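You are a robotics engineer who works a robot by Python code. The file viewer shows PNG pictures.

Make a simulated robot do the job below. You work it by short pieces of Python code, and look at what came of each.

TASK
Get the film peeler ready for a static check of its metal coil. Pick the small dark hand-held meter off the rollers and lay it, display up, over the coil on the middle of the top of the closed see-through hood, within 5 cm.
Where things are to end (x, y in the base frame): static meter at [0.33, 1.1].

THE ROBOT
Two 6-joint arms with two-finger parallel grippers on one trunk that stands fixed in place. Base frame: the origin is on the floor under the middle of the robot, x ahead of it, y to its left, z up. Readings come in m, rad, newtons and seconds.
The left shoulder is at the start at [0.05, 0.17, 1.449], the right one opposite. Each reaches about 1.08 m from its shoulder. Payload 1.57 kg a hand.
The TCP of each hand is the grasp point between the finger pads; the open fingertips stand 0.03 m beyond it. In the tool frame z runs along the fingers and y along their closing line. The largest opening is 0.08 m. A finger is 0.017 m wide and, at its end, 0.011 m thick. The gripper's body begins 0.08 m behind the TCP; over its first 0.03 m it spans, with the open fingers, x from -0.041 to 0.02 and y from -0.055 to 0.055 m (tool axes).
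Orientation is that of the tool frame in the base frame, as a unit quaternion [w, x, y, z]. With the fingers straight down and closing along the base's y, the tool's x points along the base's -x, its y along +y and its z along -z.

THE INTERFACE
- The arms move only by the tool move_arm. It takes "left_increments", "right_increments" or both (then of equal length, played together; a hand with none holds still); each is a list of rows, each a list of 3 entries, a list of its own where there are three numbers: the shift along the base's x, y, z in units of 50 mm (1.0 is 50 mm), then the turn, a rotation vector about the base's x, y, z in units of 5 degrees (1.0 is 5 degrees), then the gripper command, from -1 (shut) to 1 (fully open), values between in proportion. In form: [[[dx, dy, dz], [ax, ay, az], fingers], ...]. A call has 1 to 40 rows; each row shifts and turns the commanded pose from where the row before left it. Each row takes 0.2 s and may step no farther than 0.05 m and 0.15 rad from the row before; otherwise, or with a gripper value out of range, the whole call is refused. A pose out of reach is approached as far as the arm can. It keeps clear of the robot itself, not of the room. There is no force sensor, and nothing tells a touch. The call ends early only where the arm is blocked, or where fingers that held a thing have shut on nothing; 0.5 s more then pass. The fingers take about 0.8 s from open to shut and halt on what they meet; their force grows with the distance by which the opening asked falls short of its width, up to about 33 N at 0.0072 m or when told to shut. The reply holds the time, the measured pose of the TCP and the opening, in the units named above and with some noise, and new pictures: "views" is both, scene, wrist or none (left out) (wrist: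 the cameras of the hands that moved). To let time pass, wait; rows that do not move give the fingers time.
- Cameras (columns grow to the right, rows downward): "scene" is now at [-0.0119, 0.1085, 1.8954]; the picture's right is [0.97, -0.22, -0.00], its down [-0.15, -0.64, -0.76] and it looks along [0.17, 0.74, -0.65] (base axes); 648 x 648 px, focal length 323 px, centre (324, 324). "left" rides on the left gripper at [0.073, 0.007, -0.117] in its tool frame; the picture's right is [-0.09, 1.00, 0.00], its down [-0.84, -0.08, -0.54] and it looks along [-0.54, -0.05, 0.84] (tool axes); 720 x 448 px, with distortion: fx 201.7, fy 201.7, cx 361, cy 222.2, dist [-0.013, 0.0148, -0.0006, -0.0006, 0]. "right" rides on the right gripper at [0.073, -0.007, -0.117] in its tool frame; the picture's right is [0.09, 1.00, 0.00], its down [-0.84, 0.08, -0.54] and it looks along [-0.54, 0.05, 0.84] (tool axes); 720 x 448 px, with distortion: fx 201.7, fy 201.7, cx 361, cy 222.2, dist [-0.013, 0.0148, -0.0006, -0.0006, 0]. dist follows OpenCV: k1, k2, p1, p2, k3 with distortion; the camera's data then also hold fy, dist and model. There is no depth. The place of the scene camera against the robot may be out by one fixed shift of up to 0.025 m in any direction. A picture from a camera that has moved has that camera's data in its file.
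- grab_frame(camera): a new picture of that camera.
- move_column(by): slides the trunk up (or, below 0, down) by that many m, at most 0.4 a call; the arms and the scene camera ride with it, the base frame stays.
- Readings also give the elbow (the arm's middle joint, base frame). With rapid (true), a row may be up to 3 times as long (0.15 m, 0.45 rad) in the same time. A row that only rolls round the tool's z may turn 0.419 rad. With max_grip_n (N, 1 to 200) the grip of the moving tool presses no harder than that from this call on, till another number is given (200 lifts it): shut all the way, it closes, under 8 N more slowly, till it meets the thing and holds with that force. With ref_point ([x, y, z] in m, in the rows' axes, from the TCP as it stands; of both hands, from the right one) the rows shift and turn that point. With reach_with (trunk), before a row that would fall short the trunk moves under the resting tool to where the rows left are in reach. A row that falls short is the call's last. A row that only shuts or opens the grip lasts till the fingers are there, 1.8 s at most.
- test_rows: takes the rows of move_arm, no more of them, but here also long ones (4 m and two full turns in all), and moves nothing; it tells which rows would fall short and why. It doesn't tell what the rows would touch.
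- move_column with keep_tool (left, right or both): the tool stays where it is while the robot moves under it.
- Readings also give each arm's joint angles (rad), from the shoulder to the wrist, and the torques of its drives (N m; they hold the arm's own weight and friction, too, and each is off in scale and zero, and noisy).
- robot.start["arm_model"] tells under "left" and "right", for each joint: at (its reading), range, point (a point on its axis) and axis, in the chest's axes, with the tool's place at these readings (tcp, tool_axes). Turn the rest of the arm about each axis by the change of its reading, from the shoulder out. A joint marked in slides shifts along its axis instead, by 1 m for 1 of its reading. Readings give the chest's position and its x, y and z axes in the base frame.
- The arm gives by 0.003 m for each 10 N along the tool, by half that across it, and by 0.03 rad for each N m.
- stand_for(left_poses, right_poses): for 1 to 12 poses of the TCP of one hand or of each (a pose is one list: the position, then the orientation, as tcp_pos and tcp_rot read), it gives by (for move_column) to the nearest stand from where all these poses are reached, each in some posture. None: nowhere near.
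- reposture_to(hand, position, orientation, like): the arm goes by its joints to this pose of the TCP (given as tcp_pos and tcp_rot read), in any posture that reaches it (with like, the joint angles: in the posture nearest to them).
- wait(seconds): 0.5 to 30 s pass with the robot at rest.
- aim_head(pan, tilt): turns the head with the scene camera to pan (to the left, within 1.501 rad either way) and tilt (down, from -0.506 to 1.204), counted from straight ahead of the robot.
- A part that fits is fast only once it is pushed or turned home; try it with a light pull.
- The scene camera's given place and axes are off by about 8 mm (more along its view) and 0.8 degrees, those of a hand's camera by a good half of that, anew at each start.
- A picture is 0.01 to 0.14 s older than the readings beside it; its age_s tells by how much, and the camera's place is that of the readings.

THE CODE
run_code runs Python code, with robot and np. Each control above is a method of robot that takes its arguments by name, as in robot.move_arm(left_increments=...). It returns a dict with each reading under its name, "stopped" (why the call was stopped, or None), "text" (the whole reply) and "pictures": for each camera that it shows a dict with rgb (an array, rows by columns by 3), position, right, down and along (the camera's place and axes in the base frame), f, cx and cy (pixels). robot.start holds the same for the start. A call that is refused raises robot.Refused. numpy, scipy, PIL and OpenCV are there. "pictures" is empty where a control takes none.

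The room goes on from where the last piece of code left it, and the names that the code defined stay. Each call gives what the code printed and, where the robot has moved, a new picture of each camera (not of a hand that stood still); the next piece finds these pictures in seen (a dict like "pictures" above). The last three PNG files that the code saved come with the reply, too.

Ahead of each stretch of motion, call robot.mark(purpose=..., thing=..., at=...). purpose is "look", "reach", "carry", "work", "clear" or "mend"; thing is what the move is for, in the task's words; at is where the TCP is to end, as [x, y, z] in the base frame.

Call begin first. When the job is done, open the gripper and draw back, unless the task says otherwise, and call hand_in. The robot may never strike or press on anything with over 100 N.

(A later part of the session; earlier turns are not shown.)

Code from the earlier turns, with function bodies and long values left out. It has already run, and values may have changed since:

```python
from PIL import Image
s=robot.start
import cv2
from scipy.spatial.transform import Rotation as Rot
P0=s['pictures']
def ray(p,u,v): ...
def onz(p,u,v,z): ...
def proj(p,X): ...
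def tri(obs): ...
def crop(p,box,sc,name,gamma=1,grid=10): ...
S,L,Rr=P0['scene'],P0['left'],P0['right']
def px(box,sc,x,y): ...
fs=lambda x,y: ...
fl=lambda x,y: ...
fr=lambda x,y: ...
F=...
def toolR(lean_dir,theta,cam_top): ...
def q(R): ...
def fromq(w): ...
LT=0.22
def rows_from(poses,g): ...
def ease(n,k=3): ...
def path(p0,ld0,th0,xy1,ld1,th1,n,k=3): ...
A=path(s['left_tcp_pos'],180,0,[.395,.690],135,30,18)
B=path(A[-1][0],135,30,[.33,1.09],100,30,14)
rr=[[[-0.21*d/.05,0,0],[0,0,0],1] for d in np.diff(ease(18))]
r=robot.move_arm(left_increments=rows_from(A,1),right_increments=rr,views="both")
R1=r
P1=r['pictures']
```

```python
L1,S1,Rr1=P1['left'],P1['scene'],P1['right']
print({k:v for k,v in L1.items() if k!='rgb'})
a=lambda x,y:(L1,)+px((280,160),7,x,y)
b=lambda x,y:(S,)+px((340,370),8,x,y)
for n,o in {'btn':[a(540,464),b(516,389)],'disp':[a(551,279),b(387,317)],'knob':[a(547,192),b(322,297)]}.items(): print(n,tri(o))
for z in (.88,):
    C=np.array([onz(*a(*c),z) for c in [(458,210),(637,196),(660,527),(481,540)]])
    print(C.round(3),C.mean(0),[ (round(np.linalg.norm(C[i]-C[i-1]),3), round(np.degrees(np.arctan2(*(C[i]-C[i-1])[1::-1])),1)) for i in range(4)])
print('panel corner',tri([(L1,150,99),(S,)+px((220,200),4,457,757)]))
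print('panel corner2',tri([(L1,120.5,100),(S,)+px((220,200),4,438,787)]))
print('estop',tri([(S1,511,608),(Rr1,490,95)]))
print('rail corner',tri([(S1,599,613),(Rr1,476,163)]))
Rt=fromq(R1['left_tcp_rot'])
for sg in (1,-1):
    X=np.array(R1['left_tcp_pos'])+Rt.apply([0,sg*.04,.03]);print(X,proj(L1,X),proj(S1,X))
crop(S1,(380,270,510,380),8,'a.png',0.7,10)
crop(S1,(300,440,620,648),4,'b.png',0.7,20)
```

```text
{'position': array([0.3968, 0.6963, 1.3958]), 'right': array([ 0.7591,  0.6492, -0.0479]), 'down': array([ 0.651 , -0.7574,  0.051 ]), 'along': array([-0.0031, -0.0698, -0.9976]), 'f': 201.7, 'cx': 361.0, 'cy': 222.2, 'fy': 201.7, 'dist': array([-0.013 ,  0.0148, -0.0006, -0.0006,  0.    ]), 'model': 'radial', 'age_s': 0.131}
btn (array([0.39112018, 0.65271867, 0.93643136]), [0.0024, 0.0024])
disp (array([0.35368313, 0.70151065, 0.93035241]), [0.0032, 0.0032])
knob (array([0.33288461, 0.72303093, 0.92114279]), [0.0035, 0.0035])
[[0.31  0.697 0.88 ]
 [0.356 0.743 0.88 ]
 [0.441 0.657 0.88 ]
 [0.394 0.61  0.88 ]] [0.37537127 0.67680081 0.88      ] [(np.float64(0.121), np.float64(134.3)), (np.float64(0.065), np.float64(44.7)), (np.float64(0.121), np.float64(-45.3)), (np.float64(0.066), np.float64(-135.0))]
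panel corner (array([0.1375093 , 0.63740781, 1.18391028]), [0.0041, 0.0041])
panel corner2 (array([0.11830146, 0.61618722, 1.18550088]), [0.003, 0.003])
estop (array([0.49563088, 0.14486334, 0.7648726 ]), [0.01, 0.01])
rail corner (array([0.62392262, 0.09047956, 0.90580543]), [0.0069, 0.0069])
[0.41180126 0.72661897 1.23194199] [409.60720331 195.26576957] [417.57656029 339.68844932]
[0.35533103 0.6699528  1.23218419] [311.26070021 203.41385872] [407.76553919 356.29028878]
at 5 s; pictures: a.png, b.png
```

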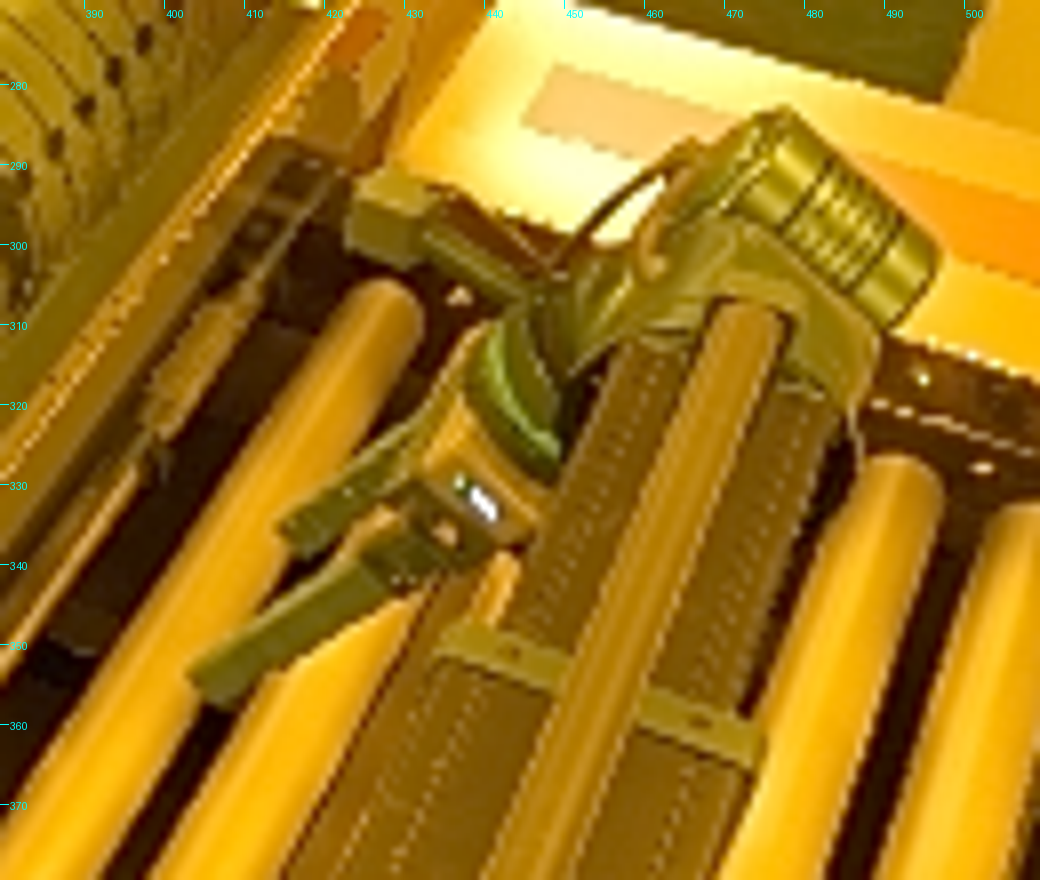

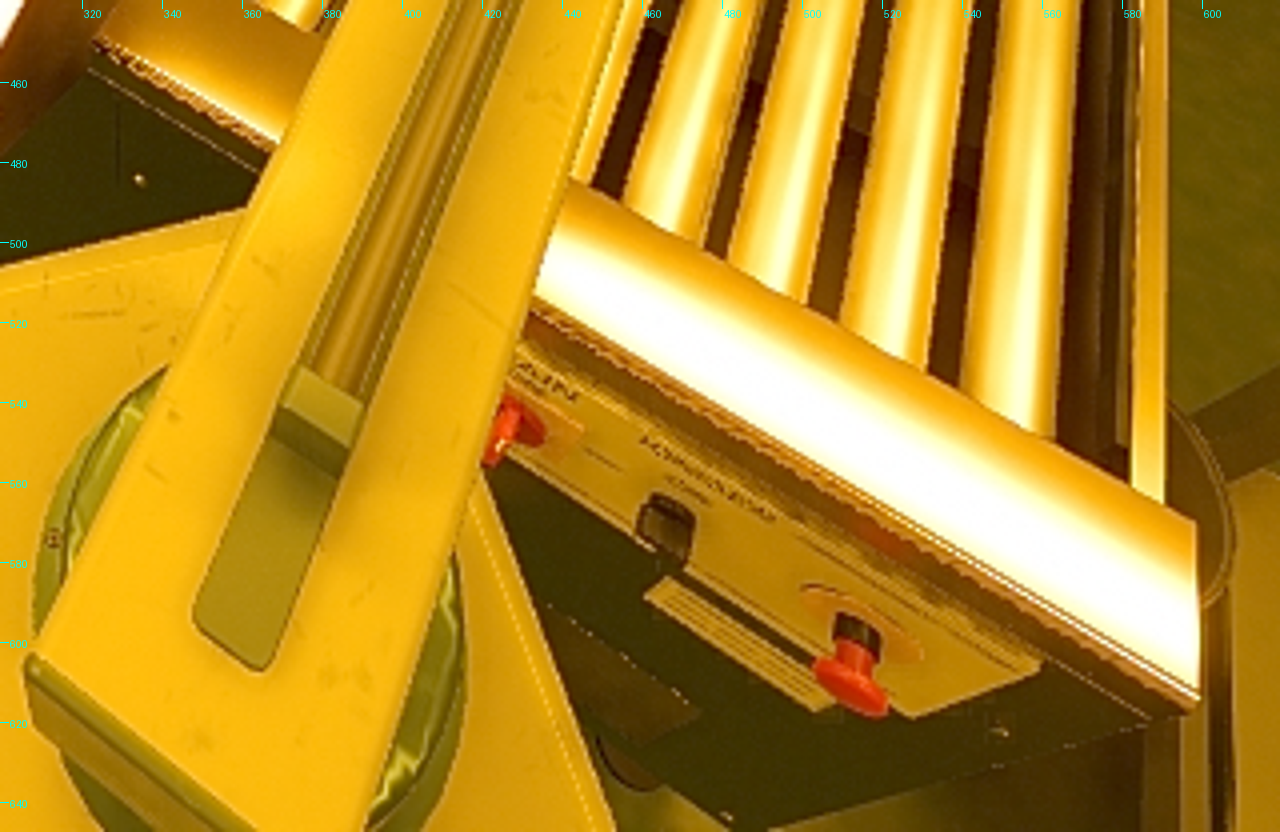

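```python
robot.mark(purpose="reach",thing="static meter",at=[0.39,0.675,0.92])
r=robot.move_column(by=-0.25);print(r['text']);R2=r
L2=robot.grab_frame(camera='left')['pictures']['left'];S2=robot.grab_frame(camera='scene')['pictures']['scene']
print({k:v for k,v in L2.items() if k!='rgb'})
crop(L2,(280,150,440,290),7,'a.png',0.7,10)
crop(S2,(340,250,520,400),6,'b.png',0.7,10)
```

```text
time_s: 7.9
left_tcp_pos: [0.3937, 0.6886, 1.0062]
left_tcp_rot: [-0.241, 0.369, 0.892, 0.098]
left_opening: 0.0801
left_joint angles: [0.808, 0.0, 0.089, 0.12, -0.524, -1.562, -1.588]
left_joint torques: [-0.27, 0.14, -0.34, -0.27, -0.45, -0.02, 0.01]
left_elbow: [0.4011, 0.5367, 1.1998]
right_tcp_pos: [0.5833, -0.1684, 0.9782]
right_tcp_rot: [-0.002, 0.001, 1.0, 0.0]
right_opening: 0.0799
right_joint angles: [0.0, 0.0, 0.051, 0.084, 0.0, -1.573, 0.0]
right_joint torques: [0.42, 0.02, 0.03, -0.31, -0.01, -0.06, -0.04]
right_elbow: [0.4824, -0.1716, 1.1997]
trunk travel left (down, up): [-0.704, 0.266]
chest position: [0.0011, 0.0009, 1.1987]
chest axes: [[1.0, 0.0, -0.001], [0.0, 1.0, -0.0007], [0.001, 0.0007, 1.0]]
head pan, tilt: [1.347, 0.712]
{'position': array([0.3947, 0.6961, 1.144 ]), 'right': array([ 0.7585,  0.65  , -0.0478]), 'down': array([ 0.6517, -0.7568,  0.0504]), 'along': array([-0.0035, -0.0694, -0.9976]), 'f': 201.7, 'cx': 361.0, 'cy': 222.2, 'fy': 201.7, 'dist': array([-0.013 ,  0.0148, -0.0006, -0.0006,  0.    ]), 'model': 'radial', 'age_s': 0.104}
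at 8 s; pictures: scene, right, left, a.png, b.png
```

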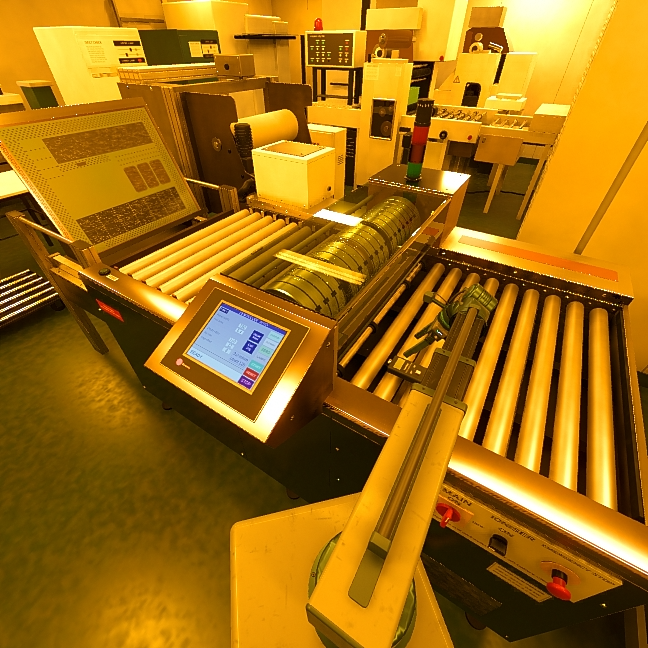

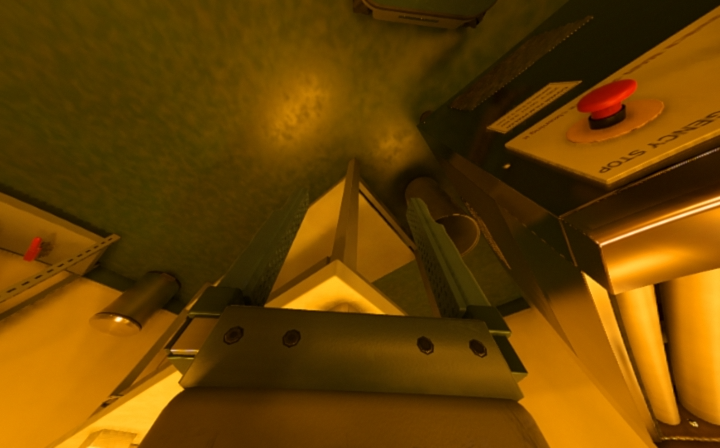

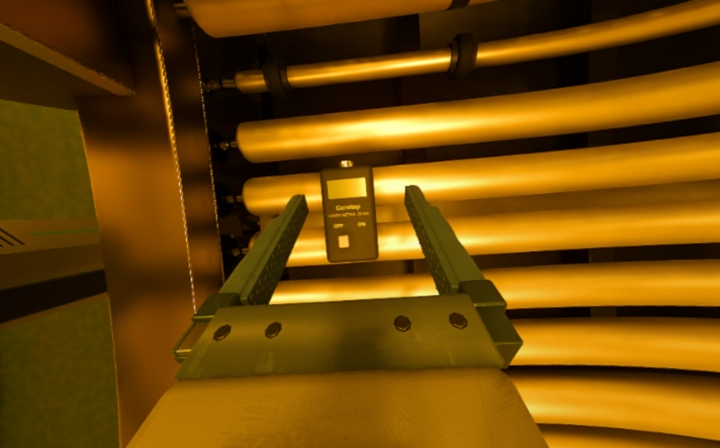

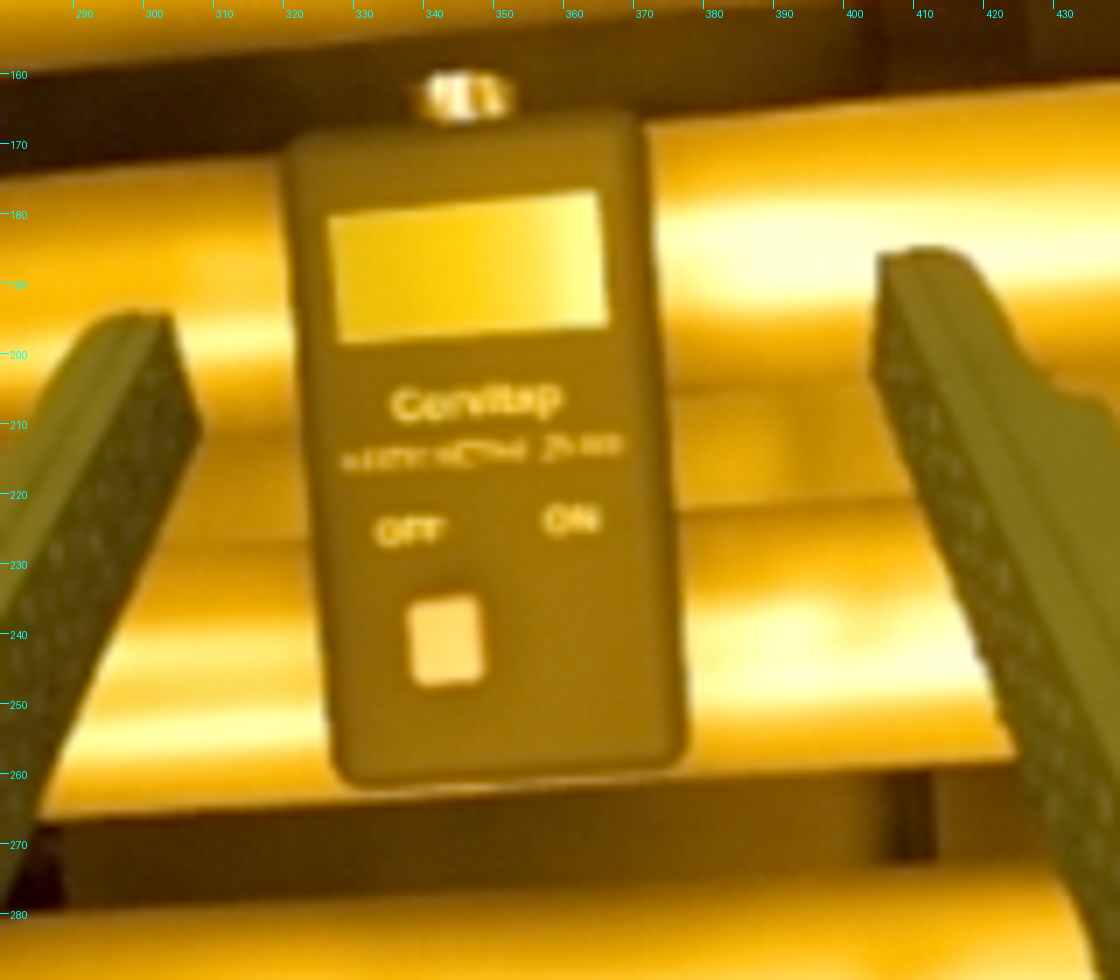

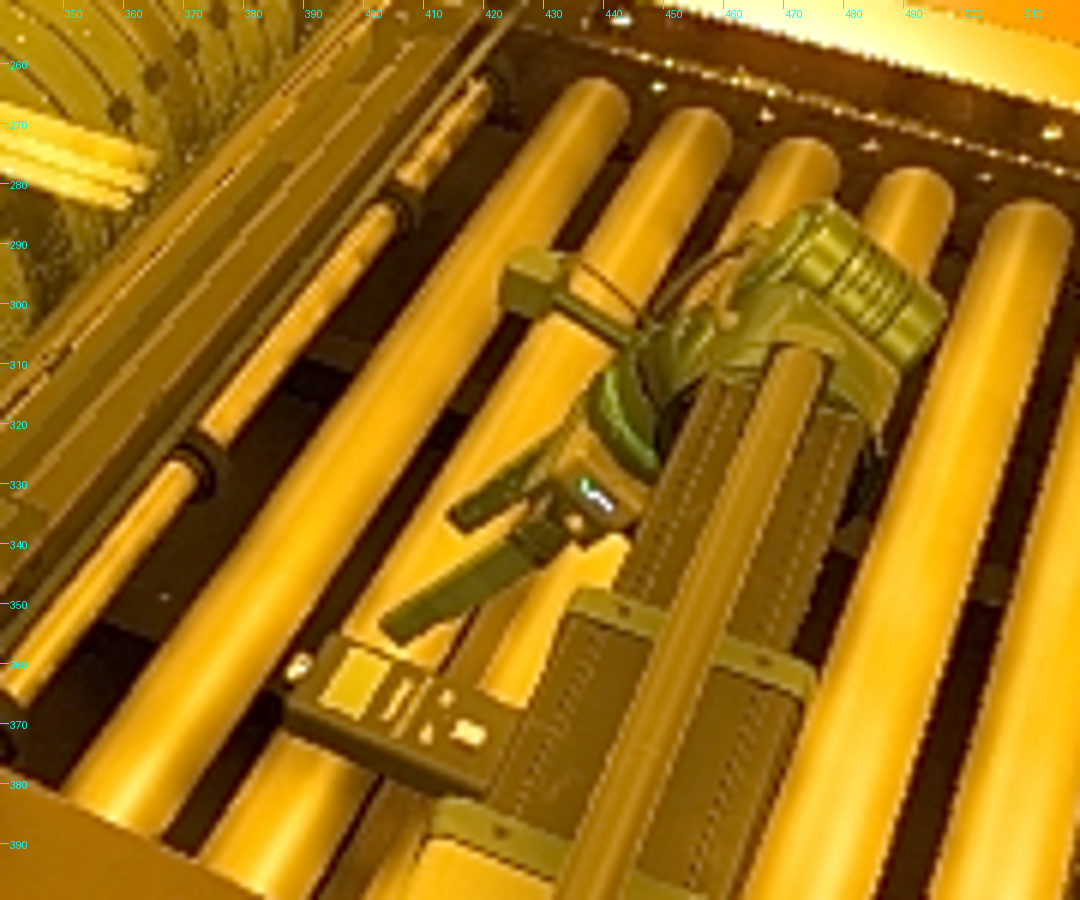

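```python
from scipy.optimize import least_squares
Rr2=seen['right']
for p in (S,S1,S2): p['cam']=0
for p in (L,L1,L2): p['cam']=1
for p in (Rr,Rr1,Rr2): p['cam']=2
c=lambda x,y:(L2,)+px((280,150),7,x,y)
d=lambda x,y:(S2,)+px((340,250),6,x,y)
OBS={k:v for k,v in F.items() if not k.startswith('roll')}
OBS.update({'btn':[a(540,464),b(516,389),c(446,641),d(469,733)],
'disp':[a(551,279),b(387,317),c(468,267),d(357,683)],
'd1':[a(481,250),c(329,217)],'d2':[a(616,240),c(597,190)],'d3':[a(621,309),c(609,324)],'d4':[a(486,317),c(340,344)],
'off':[a(520,408),c(410,530),d(427,731)],'on':[a(603,402),c(572,520),d(445,698)],
'knob':[a(547,192),b(322,297),c(464,97),d(298,666)],
'pc':[(L1,150,99),(S,)+px((220,200),4,457,757)],
'tc':[(Rr,353,97.5),(L,174.5,117.5),(Rr1,348,194),(Rr2,336,259)],
'tray':[(Rr,358,131),(L,188,148)],
})
FIX=[]
Rt=fromq(R2['left_tcp_rot']);tp=np.array(R2['left_tcp_pos'])
tpc=L2['position']-Rt.apply([.073,.007,-.117])
FIX+=[(tpc+Rt.apply([0,.04,.03]),c(874,316)),(tpc+Rt.apply([0,-.04,.03]),c(187,372))]
FIX+=[(tp+Rt.apply([0,.0455,.03]),d(456,524)),(tp+Rt.apply([0,-.0455,.03]),d(388,636))]
def corr(p,x):
    e=x[p['cam']*6:p['cam']*6+6];M=np.c_[p['right'],p['down'],p['along']]
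    M2=M@Rot.from_rotvec(e[3:]).as_matrix();o=dict(p)
    o.update(position=p['position']+M@e[:3],right=M2[:,0],down=M2[:,1],along=M2[:,2]);return o
def BA(OBS,FIX):
    ks=list(OBS);x0=np.r_[np.zeros(18),np.concatenate([tri(OBS[k])[0] for k in ks])]
    sg=np.array([.015]*3+[.014]*3+([.005]*3+[.009]*3)*2)
    def f(x):
        r=[x[:18]/sg]
        for i,k in enumerate(ks):
            for p,u,v in OBS[k]: r.append((proj(corr(p,x),x[18+3*i:21+3*i])-[u,v])/.7)
        for X,(p,u,v) in FIX: r.append((proj(corr(p,x),X)-[u,v])/1.)
        return np.concatenate(r)
    o=least_squares(f,x0);x=o.x;sd=np.sqrt(np.diag(np.linalg.inv(o.jac.T@o.jac)))
    print('cams',x[:18].reshape(3,6).round(4),'rms',np.sqrt(np.mean(o.fun[18:]**2)),np.abs(o.fun).max())
    for i,k in enumerate(ks): print(k,x[18+3*i:21+3*i].round(4),sd[18+3*i:21+3*i].round(4))
    return x,{k:x[18+3*i:21+3*i] for i,k in enumerate(ks)}
X,PT=BA(OBS,FIX)
# scale between the two hand pictures by image alignment
g1=cv2.cvtColor(L1['rgb'],cv2.COLOR_RGB2GRAY).astype(np.float32);g2=cv2.GaussianBlur(cv2.cvtColor(L2['rgb'],cv2.COLOR_RGB2GRAY).astype(np.float32),(0,0),1.2)
T=g2[160:266,318:382];W=np.array([[.5,0,344],[0,.5,185]],np.float32)
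cc,W=cv2.findTransformECC(T,g1,W,cv2.MOTION_AFFINE,(3,200,1e-6),None,1);k=np.sqrt(np.linalg.det(W[:,:2]));print(cc,W,k,'dist',.2505*k/(1-k))
crop(S2,(378,348,430,390),20,'a.png',0.6,5)
crop(S2,(190,150,480,350),4,'b.png',0.7,20)
```

```text
cams [[-0.0026  0.0002 -0.0231 -0.0057  0.0011 -0.0045]
 [ 0.0049  0.0007  0.0004  0.0003 -0.0011  0.004 ]
 [-0.0068  0.0041 -0.0088  0.0014 -0.0063 -0.0047]] rms 0.4266153901979294 2.55429446074418
corner [1.3512 0.7996 0.9265] [0.0109 0.0114 0.0082]
lab1 [1.3901 0.9066 0.9271] [0.0119 0.0133 0.0085]
lab2 [1.4565 0.9726 0.925 ] [0.0136 0.015  0.009 ]
scr1 [1.266  0.8756 0.8591] [0.0093 0.0114 0.0086]
scr2 [1.2062 0.9309 0.8609] [0.0083 0.0117 0.0083]
scr3 [1.1499 0.9894 0.8604] [0.0077 0.0123 0.0083]
btn [0.3966 0.6523 0.9132] [0.0009 0.001  0.0034]
disp [0.3586 0.7019 0.9069] [0.001  0.001  0.0037]
d1 [0.3309 0.6931 0.891 ] [0.0041 0.0011 0.0159]
d2 [0.3651 0.7271 0.893 ] [0.0032 0.0027 0.0239]
d3 [0.3833 0.7095 0.9145] [0.0033 0.0023 0.0488]
d4 [0.3482 0.6773 0.897 ] [0.0037 0.0018 0.0188]
off [0.3794 0.6618 0.9077] [0.001  0.001  0.0036]
on [0.3992 0.681  0.9065] [0.001  0.001  0.0039]
knob [0.3375 0.724  0.8985] [0.0012 0.0011 0.0037]
pc [0.1348 0.636  1.1746] [0.0027 0.0014 0.0027]
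tc [ 0.7303 -0.2034  0.8764] [0.002  0.0032 0.0034]
tray [ 0.7862 -0.1879  0.9048] [0.0021 0.0035 0.0043]
0.9501381199251347 [[ 5.0118119e-01  5.6308246e-04  3.4377414e+02]
 [-2.2183608e-03  5.1090640e-01  1.8514804e+02]] 0.5060217 dist 0.25660726
at 8 s; pictures: a.png, b.png
```

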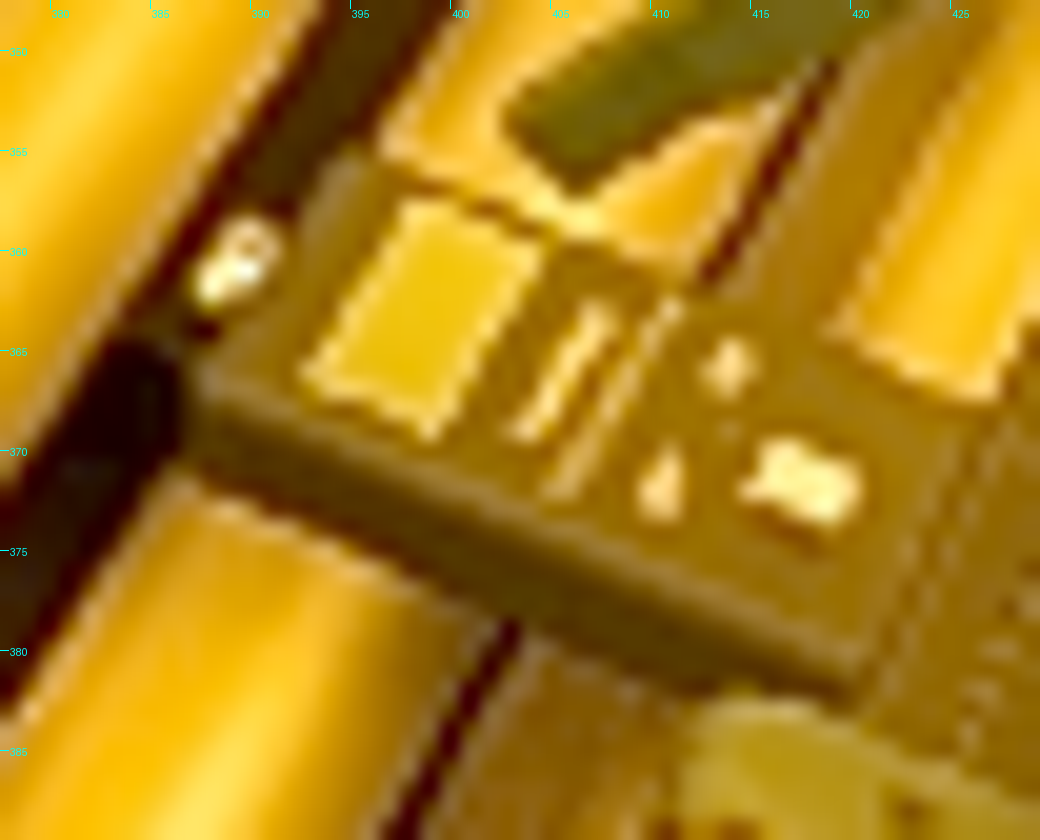

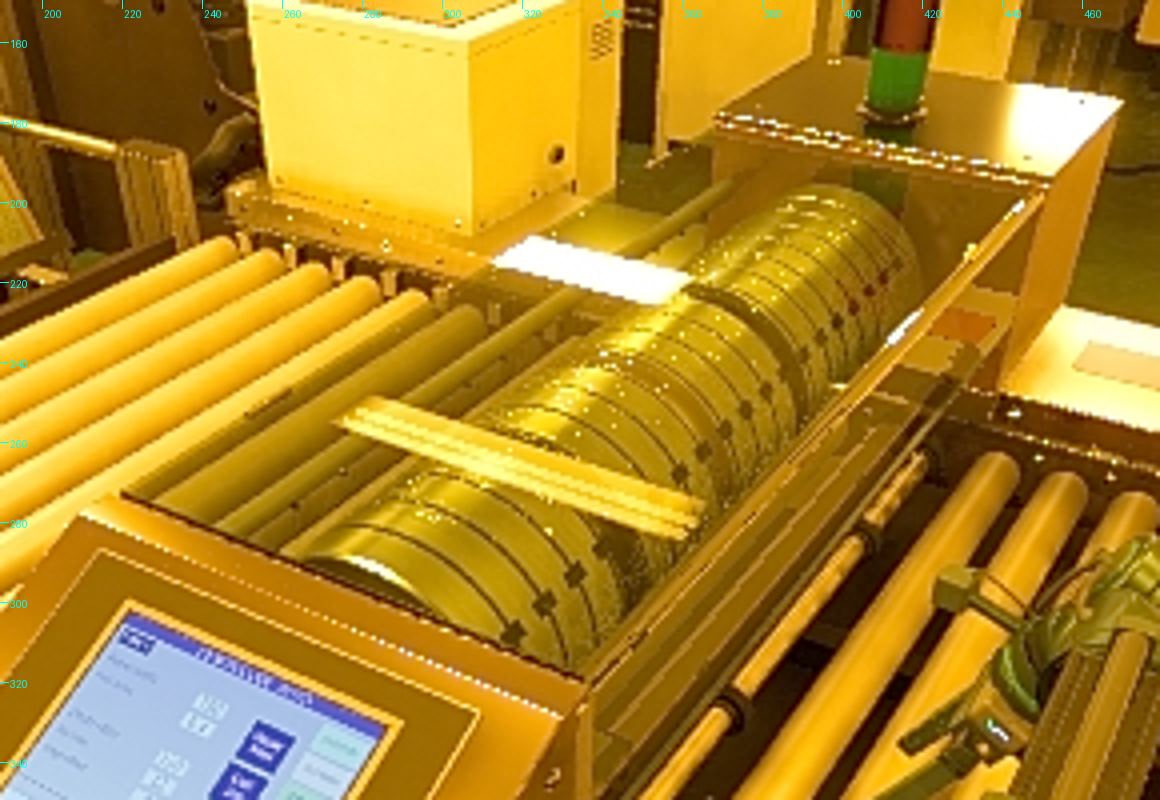

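```python
U=np.array([1,1,0])/2**.5;V=np.array([1,-1,0])/2**.5
def projN(p,Xs):
    D=Xs-p['position'];x,y,z=D@p['right'],D@p['down'],D@p['along'];x=x/z;y=y/z
    if 'dist' in p:
        k1,k2,p1,p2,k3=p['dist'];r2=x*x+y*y;f=1+k1*r2+k2*r2*r2
        x,y=x*f+2*p1*x*y+p2*(r2+2*x*x),y*f+p1*(r2+2*y*y)+2*p2*x*y
    return (p['cx']+p['f']*x).astype(np.float32),(p['cy']+p['f']*y).astype(np.float32)
def ortho(p,z,u0,u1,v0,v1,res):
    uu,vv=np.meshgrid(np.arange(u0,u1,res),np.arange(v0,v1,res))
    Xs=uu[...,None]*U+vv[...,None]*V+[0,0,z]
    return cv2.remap(p['rgb'],*projN(p,Xs),cv2.INTER_CUBIC)
L1c,L2c,S2c,S0c=corr(L1,X),corr(L2,X),corr(S2,X),corr(S,X)
ims=[ortho(p,.85,.55,1.10,-.42,.02,.001) for p in (L1c,L2c)]
Image.fromarray(((np.hstack(ims)/255)**.6*255).astype(np.uint8)).save('a.png')
from scipy.signal import find_peaks
from scipy.ndimage import gaussian_filter1d,gaussian_filter
E=[]
for p in (L1c,L2c):
    o=ortho(p,.85,1.0,1.1,-.40,-.05,.0002)[...,0].astype(float).mean(1)
    g=gaussian_filter1d(o,4,order=1);pk,_=find_peaks(np.abs(g),height=1.0,distance=30)
    print(p['position']@V,p['position'][2],[(round(-.40+i*.0002,4),round(g[i],1)) for i in pk])
# meter face: correlation against height
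for z in np.arange(.885,.916,.003):
    o1,o2=[cv2.cvtColor(ortho(p,z,.70,.80,-.29,-.14,.0005),cv2.COLOR_RGB2GRAY).astype(np.float32) for p in (L1c,L2c)]
    o2=gaussian_filter(o2,3.2)
    T=o2[60:250,55:140];W=np.array([[1,0,55],[0,1,60]],np.float32)
    cc,W=cv2.findTransformECC(T,o1,W,cv2.MOTION_TRANSLATION,(3,200,1e-7),None,1);print(round(z,3),round(cc,4),W[:,2])
Image.fromarray(np.hstack([o1,o2]).astype(np.uint8)).resize((1200,900)).save('b.png')
```

```text
-0.21071363172786944 1.3952215877118568 [(np.float64(-0.3984), np.float64(-3.5)), (np.float64(-0.3556), np.float64(3.2)), (np.float64(-0.346), np.float64(1.5)), (np.float64(-0.313), np.float64(-1.2)), (np.float64(-0.2978), np.float64(-5.0)), (np.float64(-0.2754), np.float64(5.1)), (np.float64(-0.2636), np.float64(1.1)), (np.float64(-0.2316), np.float64(-1.1)), (np.float64(-0.2188), np.float64(-2.4)), (np.float64(-0.1938), np.float64(1.7)), (np.float64(-0.1832), np.float64(1.3)), (np.float64(-0.1384), np.float64(-5.4)), (np.float64(-0.1156), np.float64(3.9)), (np.float64(-0.058), np.float64(-3.2))]
-0.21206212477601558 1.1434216721981827 [(np.float64(-0.397), np.float64(-4.0)), (np.float64(-0.3568), np.float64(6.8)), (np.float64(-0.345), np.float64(1.2)), (np.float64(-0.3342), np.float64(1.2)), (np.float64(-0.3042), np.float64(-1.9)), (np.float64(-0.2966), np.float64(-5.9)), (np.float64(-0.275), np.float64(7.9)), (np.float64(-0.2624), np.float64(1.1)), (np.float64(-0.2254), np.float64(-1.5)), (np.float64(-0.2188), np.float64(-3.6)), (np.float64(-0.1944), np.float64(1.4)), (np.float64(-0.1804), np.float64(1.3)), (np.float64(-0.146), np.float64(-1.2)), (np.float64(-0.1384), np.float64(-9.5)), (np.float64(-0.1174), np.float64(4.4)), (np.float64(-0.1104), np.float64(1.8)), (np.float64(-0.0568), np.float64(-10.4))]
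0.885 0.9746 [57.179554 60.1654  ]
0.888 0.9799 [56.832706 60.053425]
0.891 0.9844 [56.48076 59.92869]
0.894 0.9879 [56.1187  59.78484]
0.897 0.9901 [55.745567 59.66032 ]
0.9 0.9912 [55.341515 59.53505 ]
0.903 0.9909 [54.933765 59.41388 ]
0.906 0.9895 [54.449333 59.279568]
0.909 0.9867 [53.99042 59.14742]
0.912 0.9827 [53.455715 59.01386 ]
0.915 0.9776 [52.928913 58.88694 ]
at 8 s; pictures: a.png, b.png
```

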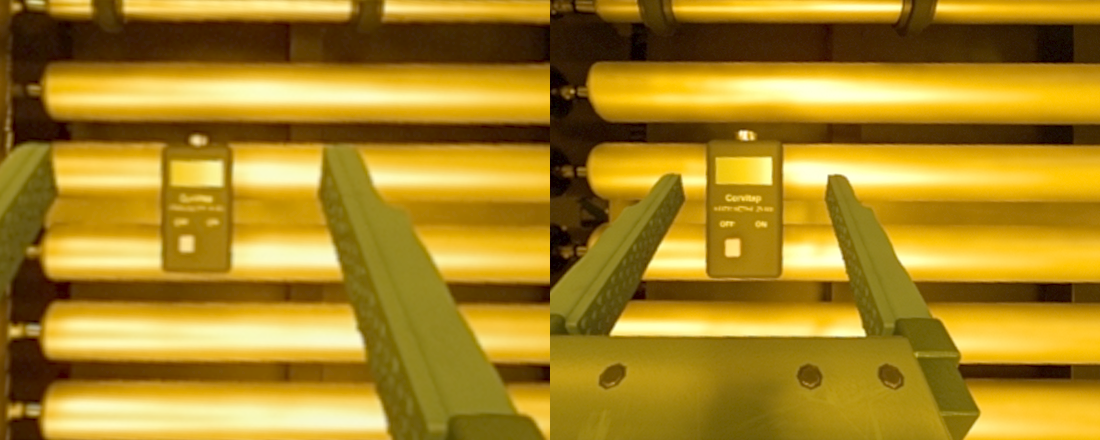

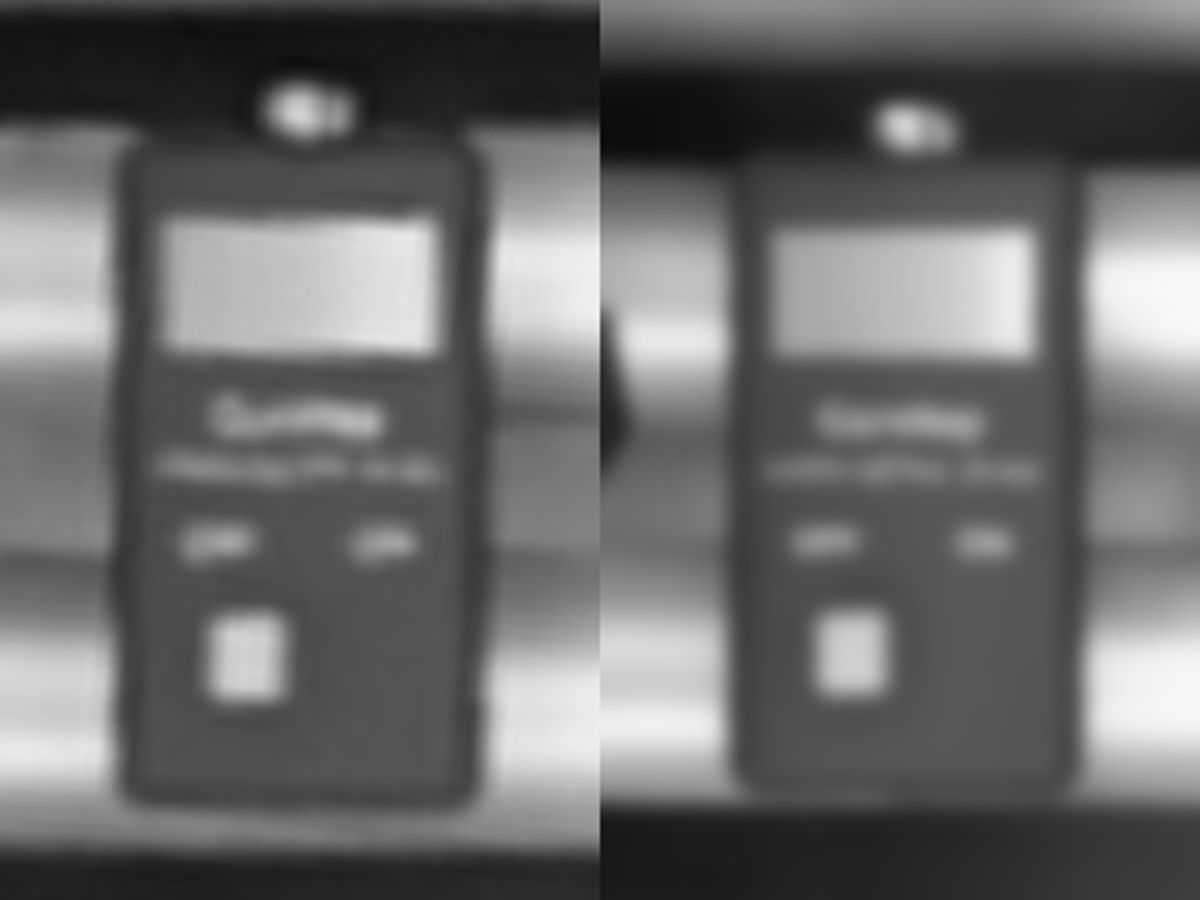

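```python
C=np.array([onz(L2c,*c(*k)[1:],.898) for k in [(278,134),(643,104),(693,768),(334,793)]])
MC=C.mean(0);print(MC,MC@U,MC@V,[ (round(np.linalg.norm(C[i]-C[i-1]),4), round(np.degrees(np.arctan2(*(C[i]-C[i-1])[1::-1])),1)) for i in range(4)])
G=MC+.011*V;G[2]=.9115
dlt=G-tpc;print(G,tpc,dlt)
robot.mark(purpose="reach",thing="static meter",at=G.round(3).tolist())
r=robot.move_arm(left_increments=[[[dlt[0]/.1,dlt[1]/.1,0],[0,0,0],1]]*2,views='wrist');print(r['text'])
L3=r['pictures']['left'];L3['cam']=1
print([proj(corr(L3,X),k).round(1) for k in C])
if np.linalg.norm(np.array(r['left_tcp_pos'][:2])-G[:2])<.004:
    r=robot.move_column(by=-0.096);print(r['text'])
R4=r
L4=robot.grab_frame(camera='left')['pictures']['left'];S4=robot.grab_frame(camera='scene')['pictures']['scene'];L4['cam']=1;S4['cam']=0
crop(L4,(270,120,450,300),5,'a.png',0.6,10)
crop(S4,(380,310,450,380),14,'b.png',0.6,10)
```

```text
[0.3802504  0.67933112 0.898     ] 0.7492372766267951 -0.2114820005772296 [(np.float64(0.1161), np.float64(134.7)), (np.float64(0.0635), np.float64(44.4)), (np.float64(0.1153), np.float64(-45.1)), (np.float64(0.0638), np.float64(-134.9))]
[0.38802858 0.67155294 0.9115    ] [0.39252357 0.68779742 1.00618371] [-0.00449499 -0.01624448 -0.09468371]
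time_s: 8.8
left_tcp_pos: [0.3898, 0.672, 1.0074]
left_tcp_rot: [-0.24, 0.368, 0.893, 0.098]
left_opening: 0.0801
left_joint angles: [0.794, 0.0, 0.08, 0.113, -0.522, -1.569, -1.576]
left_joint torques: [0.04, 0.1, -0.04, 0.14, -0.44, -0.06, -0.02]
left_elbow: [0.3974, 0.5206, 1.1997]
right_tcp_pos: [0.5833, -0.1685, 0.9787]
right_tcp_rot: [-0.002, 0.001, 1.0, 0.0]
right_opening: 0.0799
right_joint angles: [0.0, 0.0, 0.051, 0.084, 0.0, -1.573, 0.0]
right_joint torques: [0.02, 0.02, 0.42, -0.22, 0.0, -0.03, 0.0]
right_elbow: [0.4824, -0.1716, 1.1997]
left joints allow a turn about the tool's z of: [1.396, -4.538]
trunk travel left (down, up): [-0.704, 0.266]
chest position: [0.0011, 0.0008, 1.1992]
chest axes: [[1.0, 0.0, -0.001], [0.0, 1.0, -0.0007], [0.001, 0.0007, 1.0]]
head pan, tilt: [1.347, 0.712]
[array([329.6, 158.1]), array([382.3, 153.8]), array([389. , 249.4]), array([337.3, 253.1])]
time_s: 10.4
left_tcp_pos: [0.3887, 0.6714, 0.9113]
left_tcp_rot: [-0.24, 0.368, 0.893, 0.098]
left_opening: 0.0801
left_joint angles: [0.794, 0.0, 0.08, 0.113, -0.524, -1.569, -1.576]
left_joint torques: [-0.05, 0.06, -0.14, -0.23, -0.4, 0.02, -0.02]
left_elbow: [0.3973, 0.5218, 1.1009]
right_tcp_pos: [0.5843, -0.1684, 0.8821]
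right_tcp_rot: [-0.002, 0.001, 1.0, 0.0]
right_opening: 0.0799
right_joint angles: [0.0, 0.0, 0.049, 0.084, 0.0, -1.573, 0.002]
right_joint torques: [-0.05, 0.03, -0.24, -0.17, 0.01, -0.01, 0.01]
right_elbow: [0.4834, -0.1707, 1.1027]
trunk travel left (down, up): [-0.608, 0.362]
chest position: [0.0011, 0.0009, 1.1029]
chest axes: [[1.0, 0.0, -0.0009], [0.0, 1.0, -0.0007], [0.0009, 0.0007, 1.0]]
head pan, tilt: [1.347, 0.712]
at 10 s; pictures: scene, right, left, a.png, b.png
```

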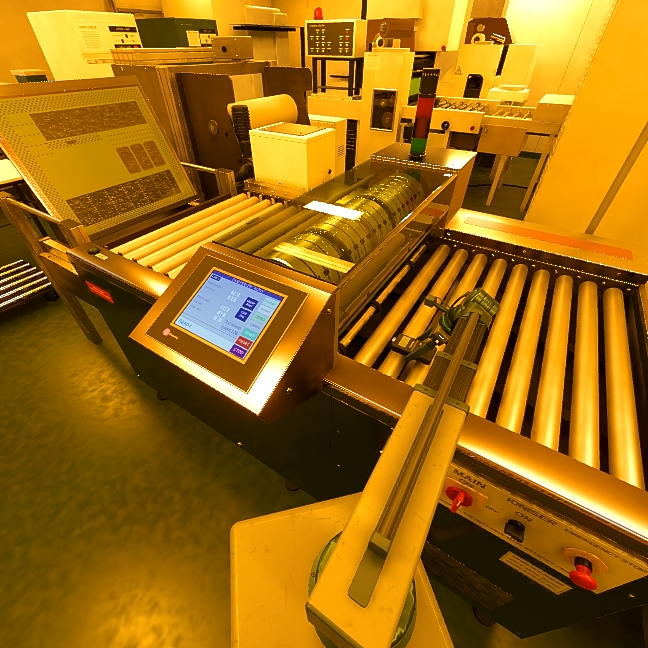

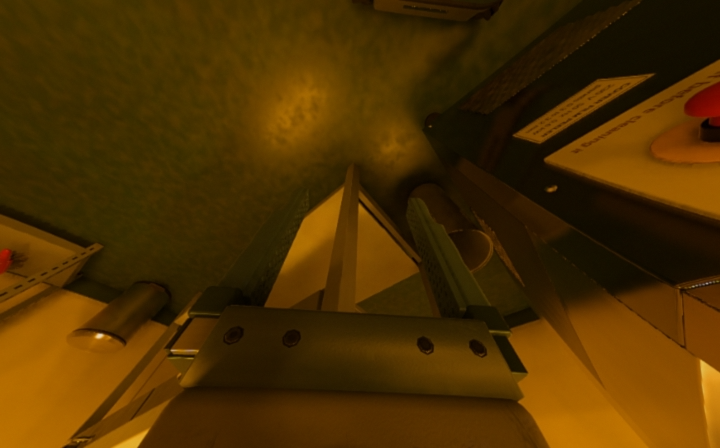

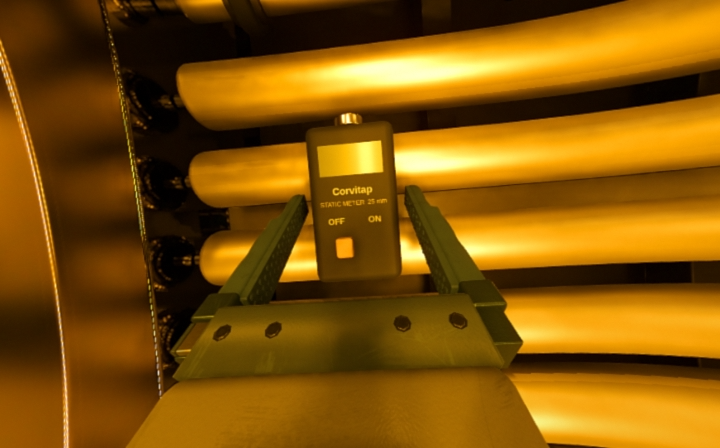

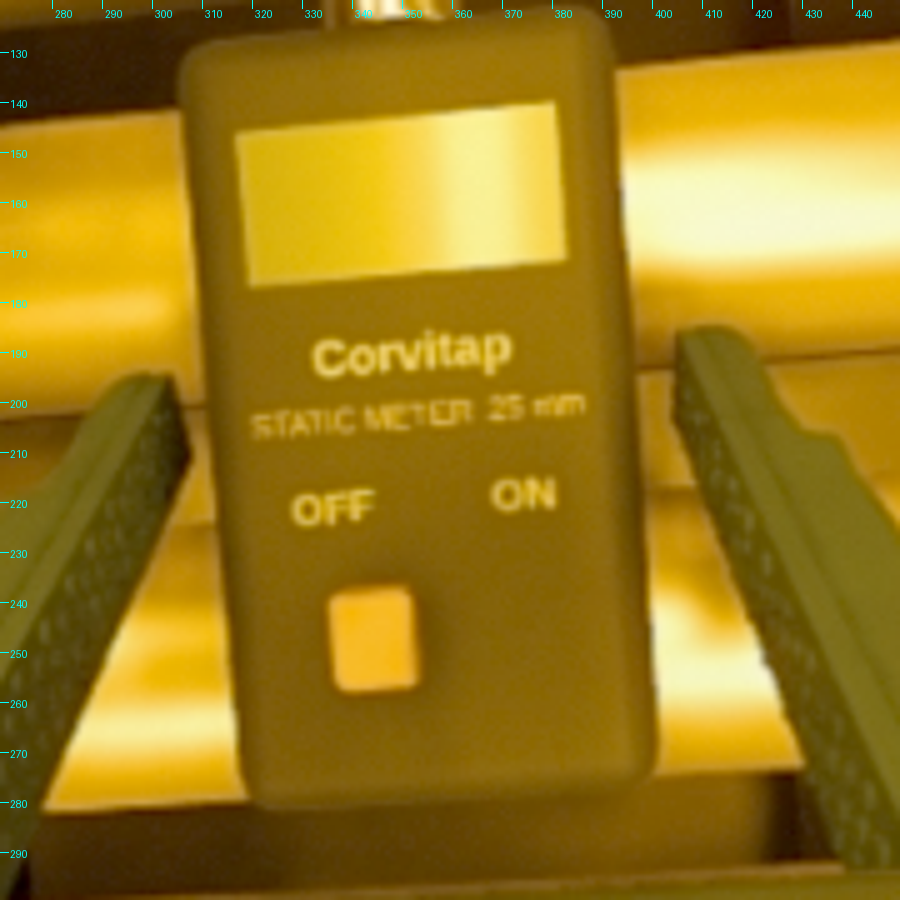

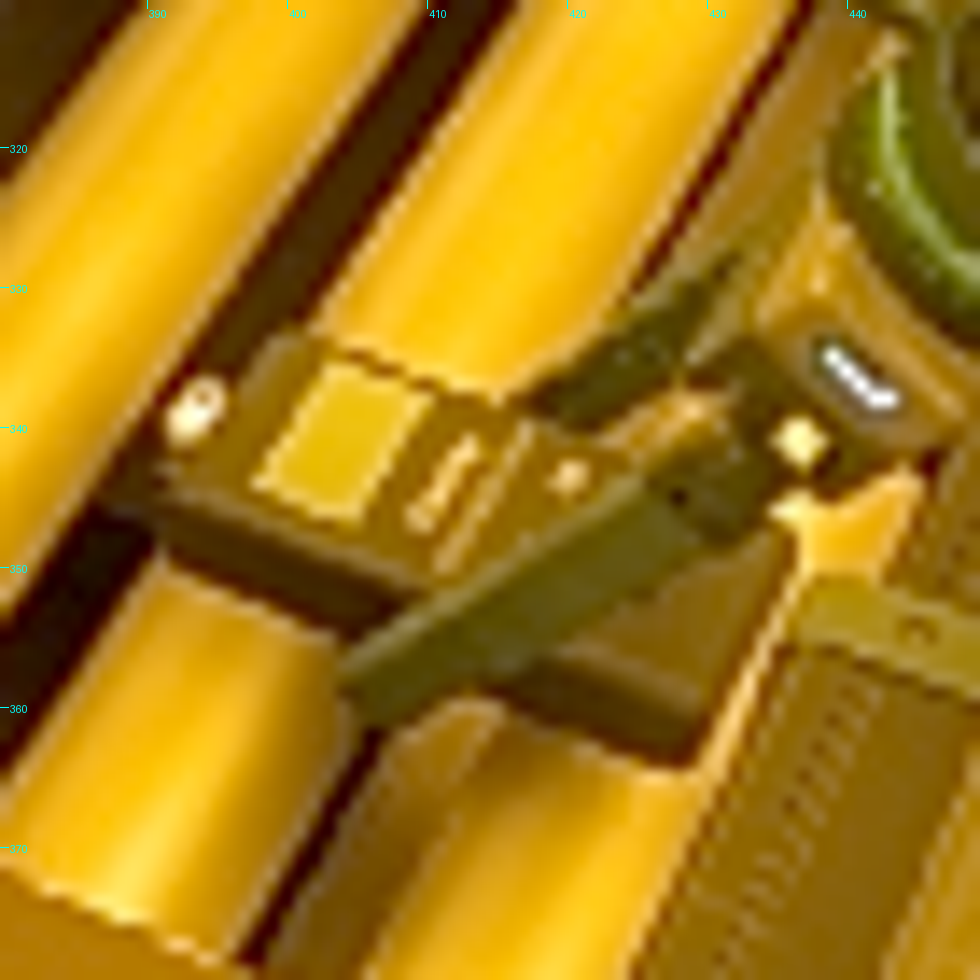

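```python
r=robot.move_arm(left_increments=[[[0,0,0],[0,0,0],-1]],max_grip_n=28,views='both');print(r['text']);R5=r
L5,S5=r['pictures']['left'],r['pictures']['scene'];L5['cam']=1;S5['cam']=0
crop(L5,(270,120,450,300),5,'a.png',0.6,10)
crop(S5,(380,310,450,380),14,'b.png',0.6,10)
crop(S5,(185,125,485,325),4,'c.png',0.7,20)
```

```text
time_s: 12.3
left_tcp_pos: [0.3897, 0.6723, 0.9128]
left_tcp_rot: [-0.24, 0.368, 0.893, 0.099]
left_opening: 0.0657
left_joint angles: [0.794, 0.0, 0.08, 0.113, -0.525, -1.567, -1.574]
left_joint torques: [0.35, 0.1, 0.45, 0.1, -0.52, 0.09, -0.04]
left_elbow: [0.3973, 0.5218, 1.1009]
right_tcp_pos: [0.5843, -0.1685, 0.8821]
right_tcp_rot: [-0.002, 0.001, 1.0, 0.0]
right_opening: 0.0799
right_joint angles: [0.0, 0.0, 0.049, 0.084, 0.0, -1.573, 0.0]
right_joint torques: [0.08, 0.04, -0.09, -0.16, 0.0, -0.02, 0.0]
right_elbow: [0.4834, -0.1707, 1.1027]
left joints allow a turn about the tool's z of: [1.396, -4.538]
trunk travel left (down, up): [-0.608, 0.362]
chest position: [0.0012, 0.0008, 1.1029]
chest axes: [[1.0, 0.0, -0.001], [0.0, 1.0, -0.0006], [0.001, 0.0006, 1.0]]
head pan, tilt: [1.347, 0.712]
at 12 s; pictures: scene, left, a.png, b.png, c.png
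```

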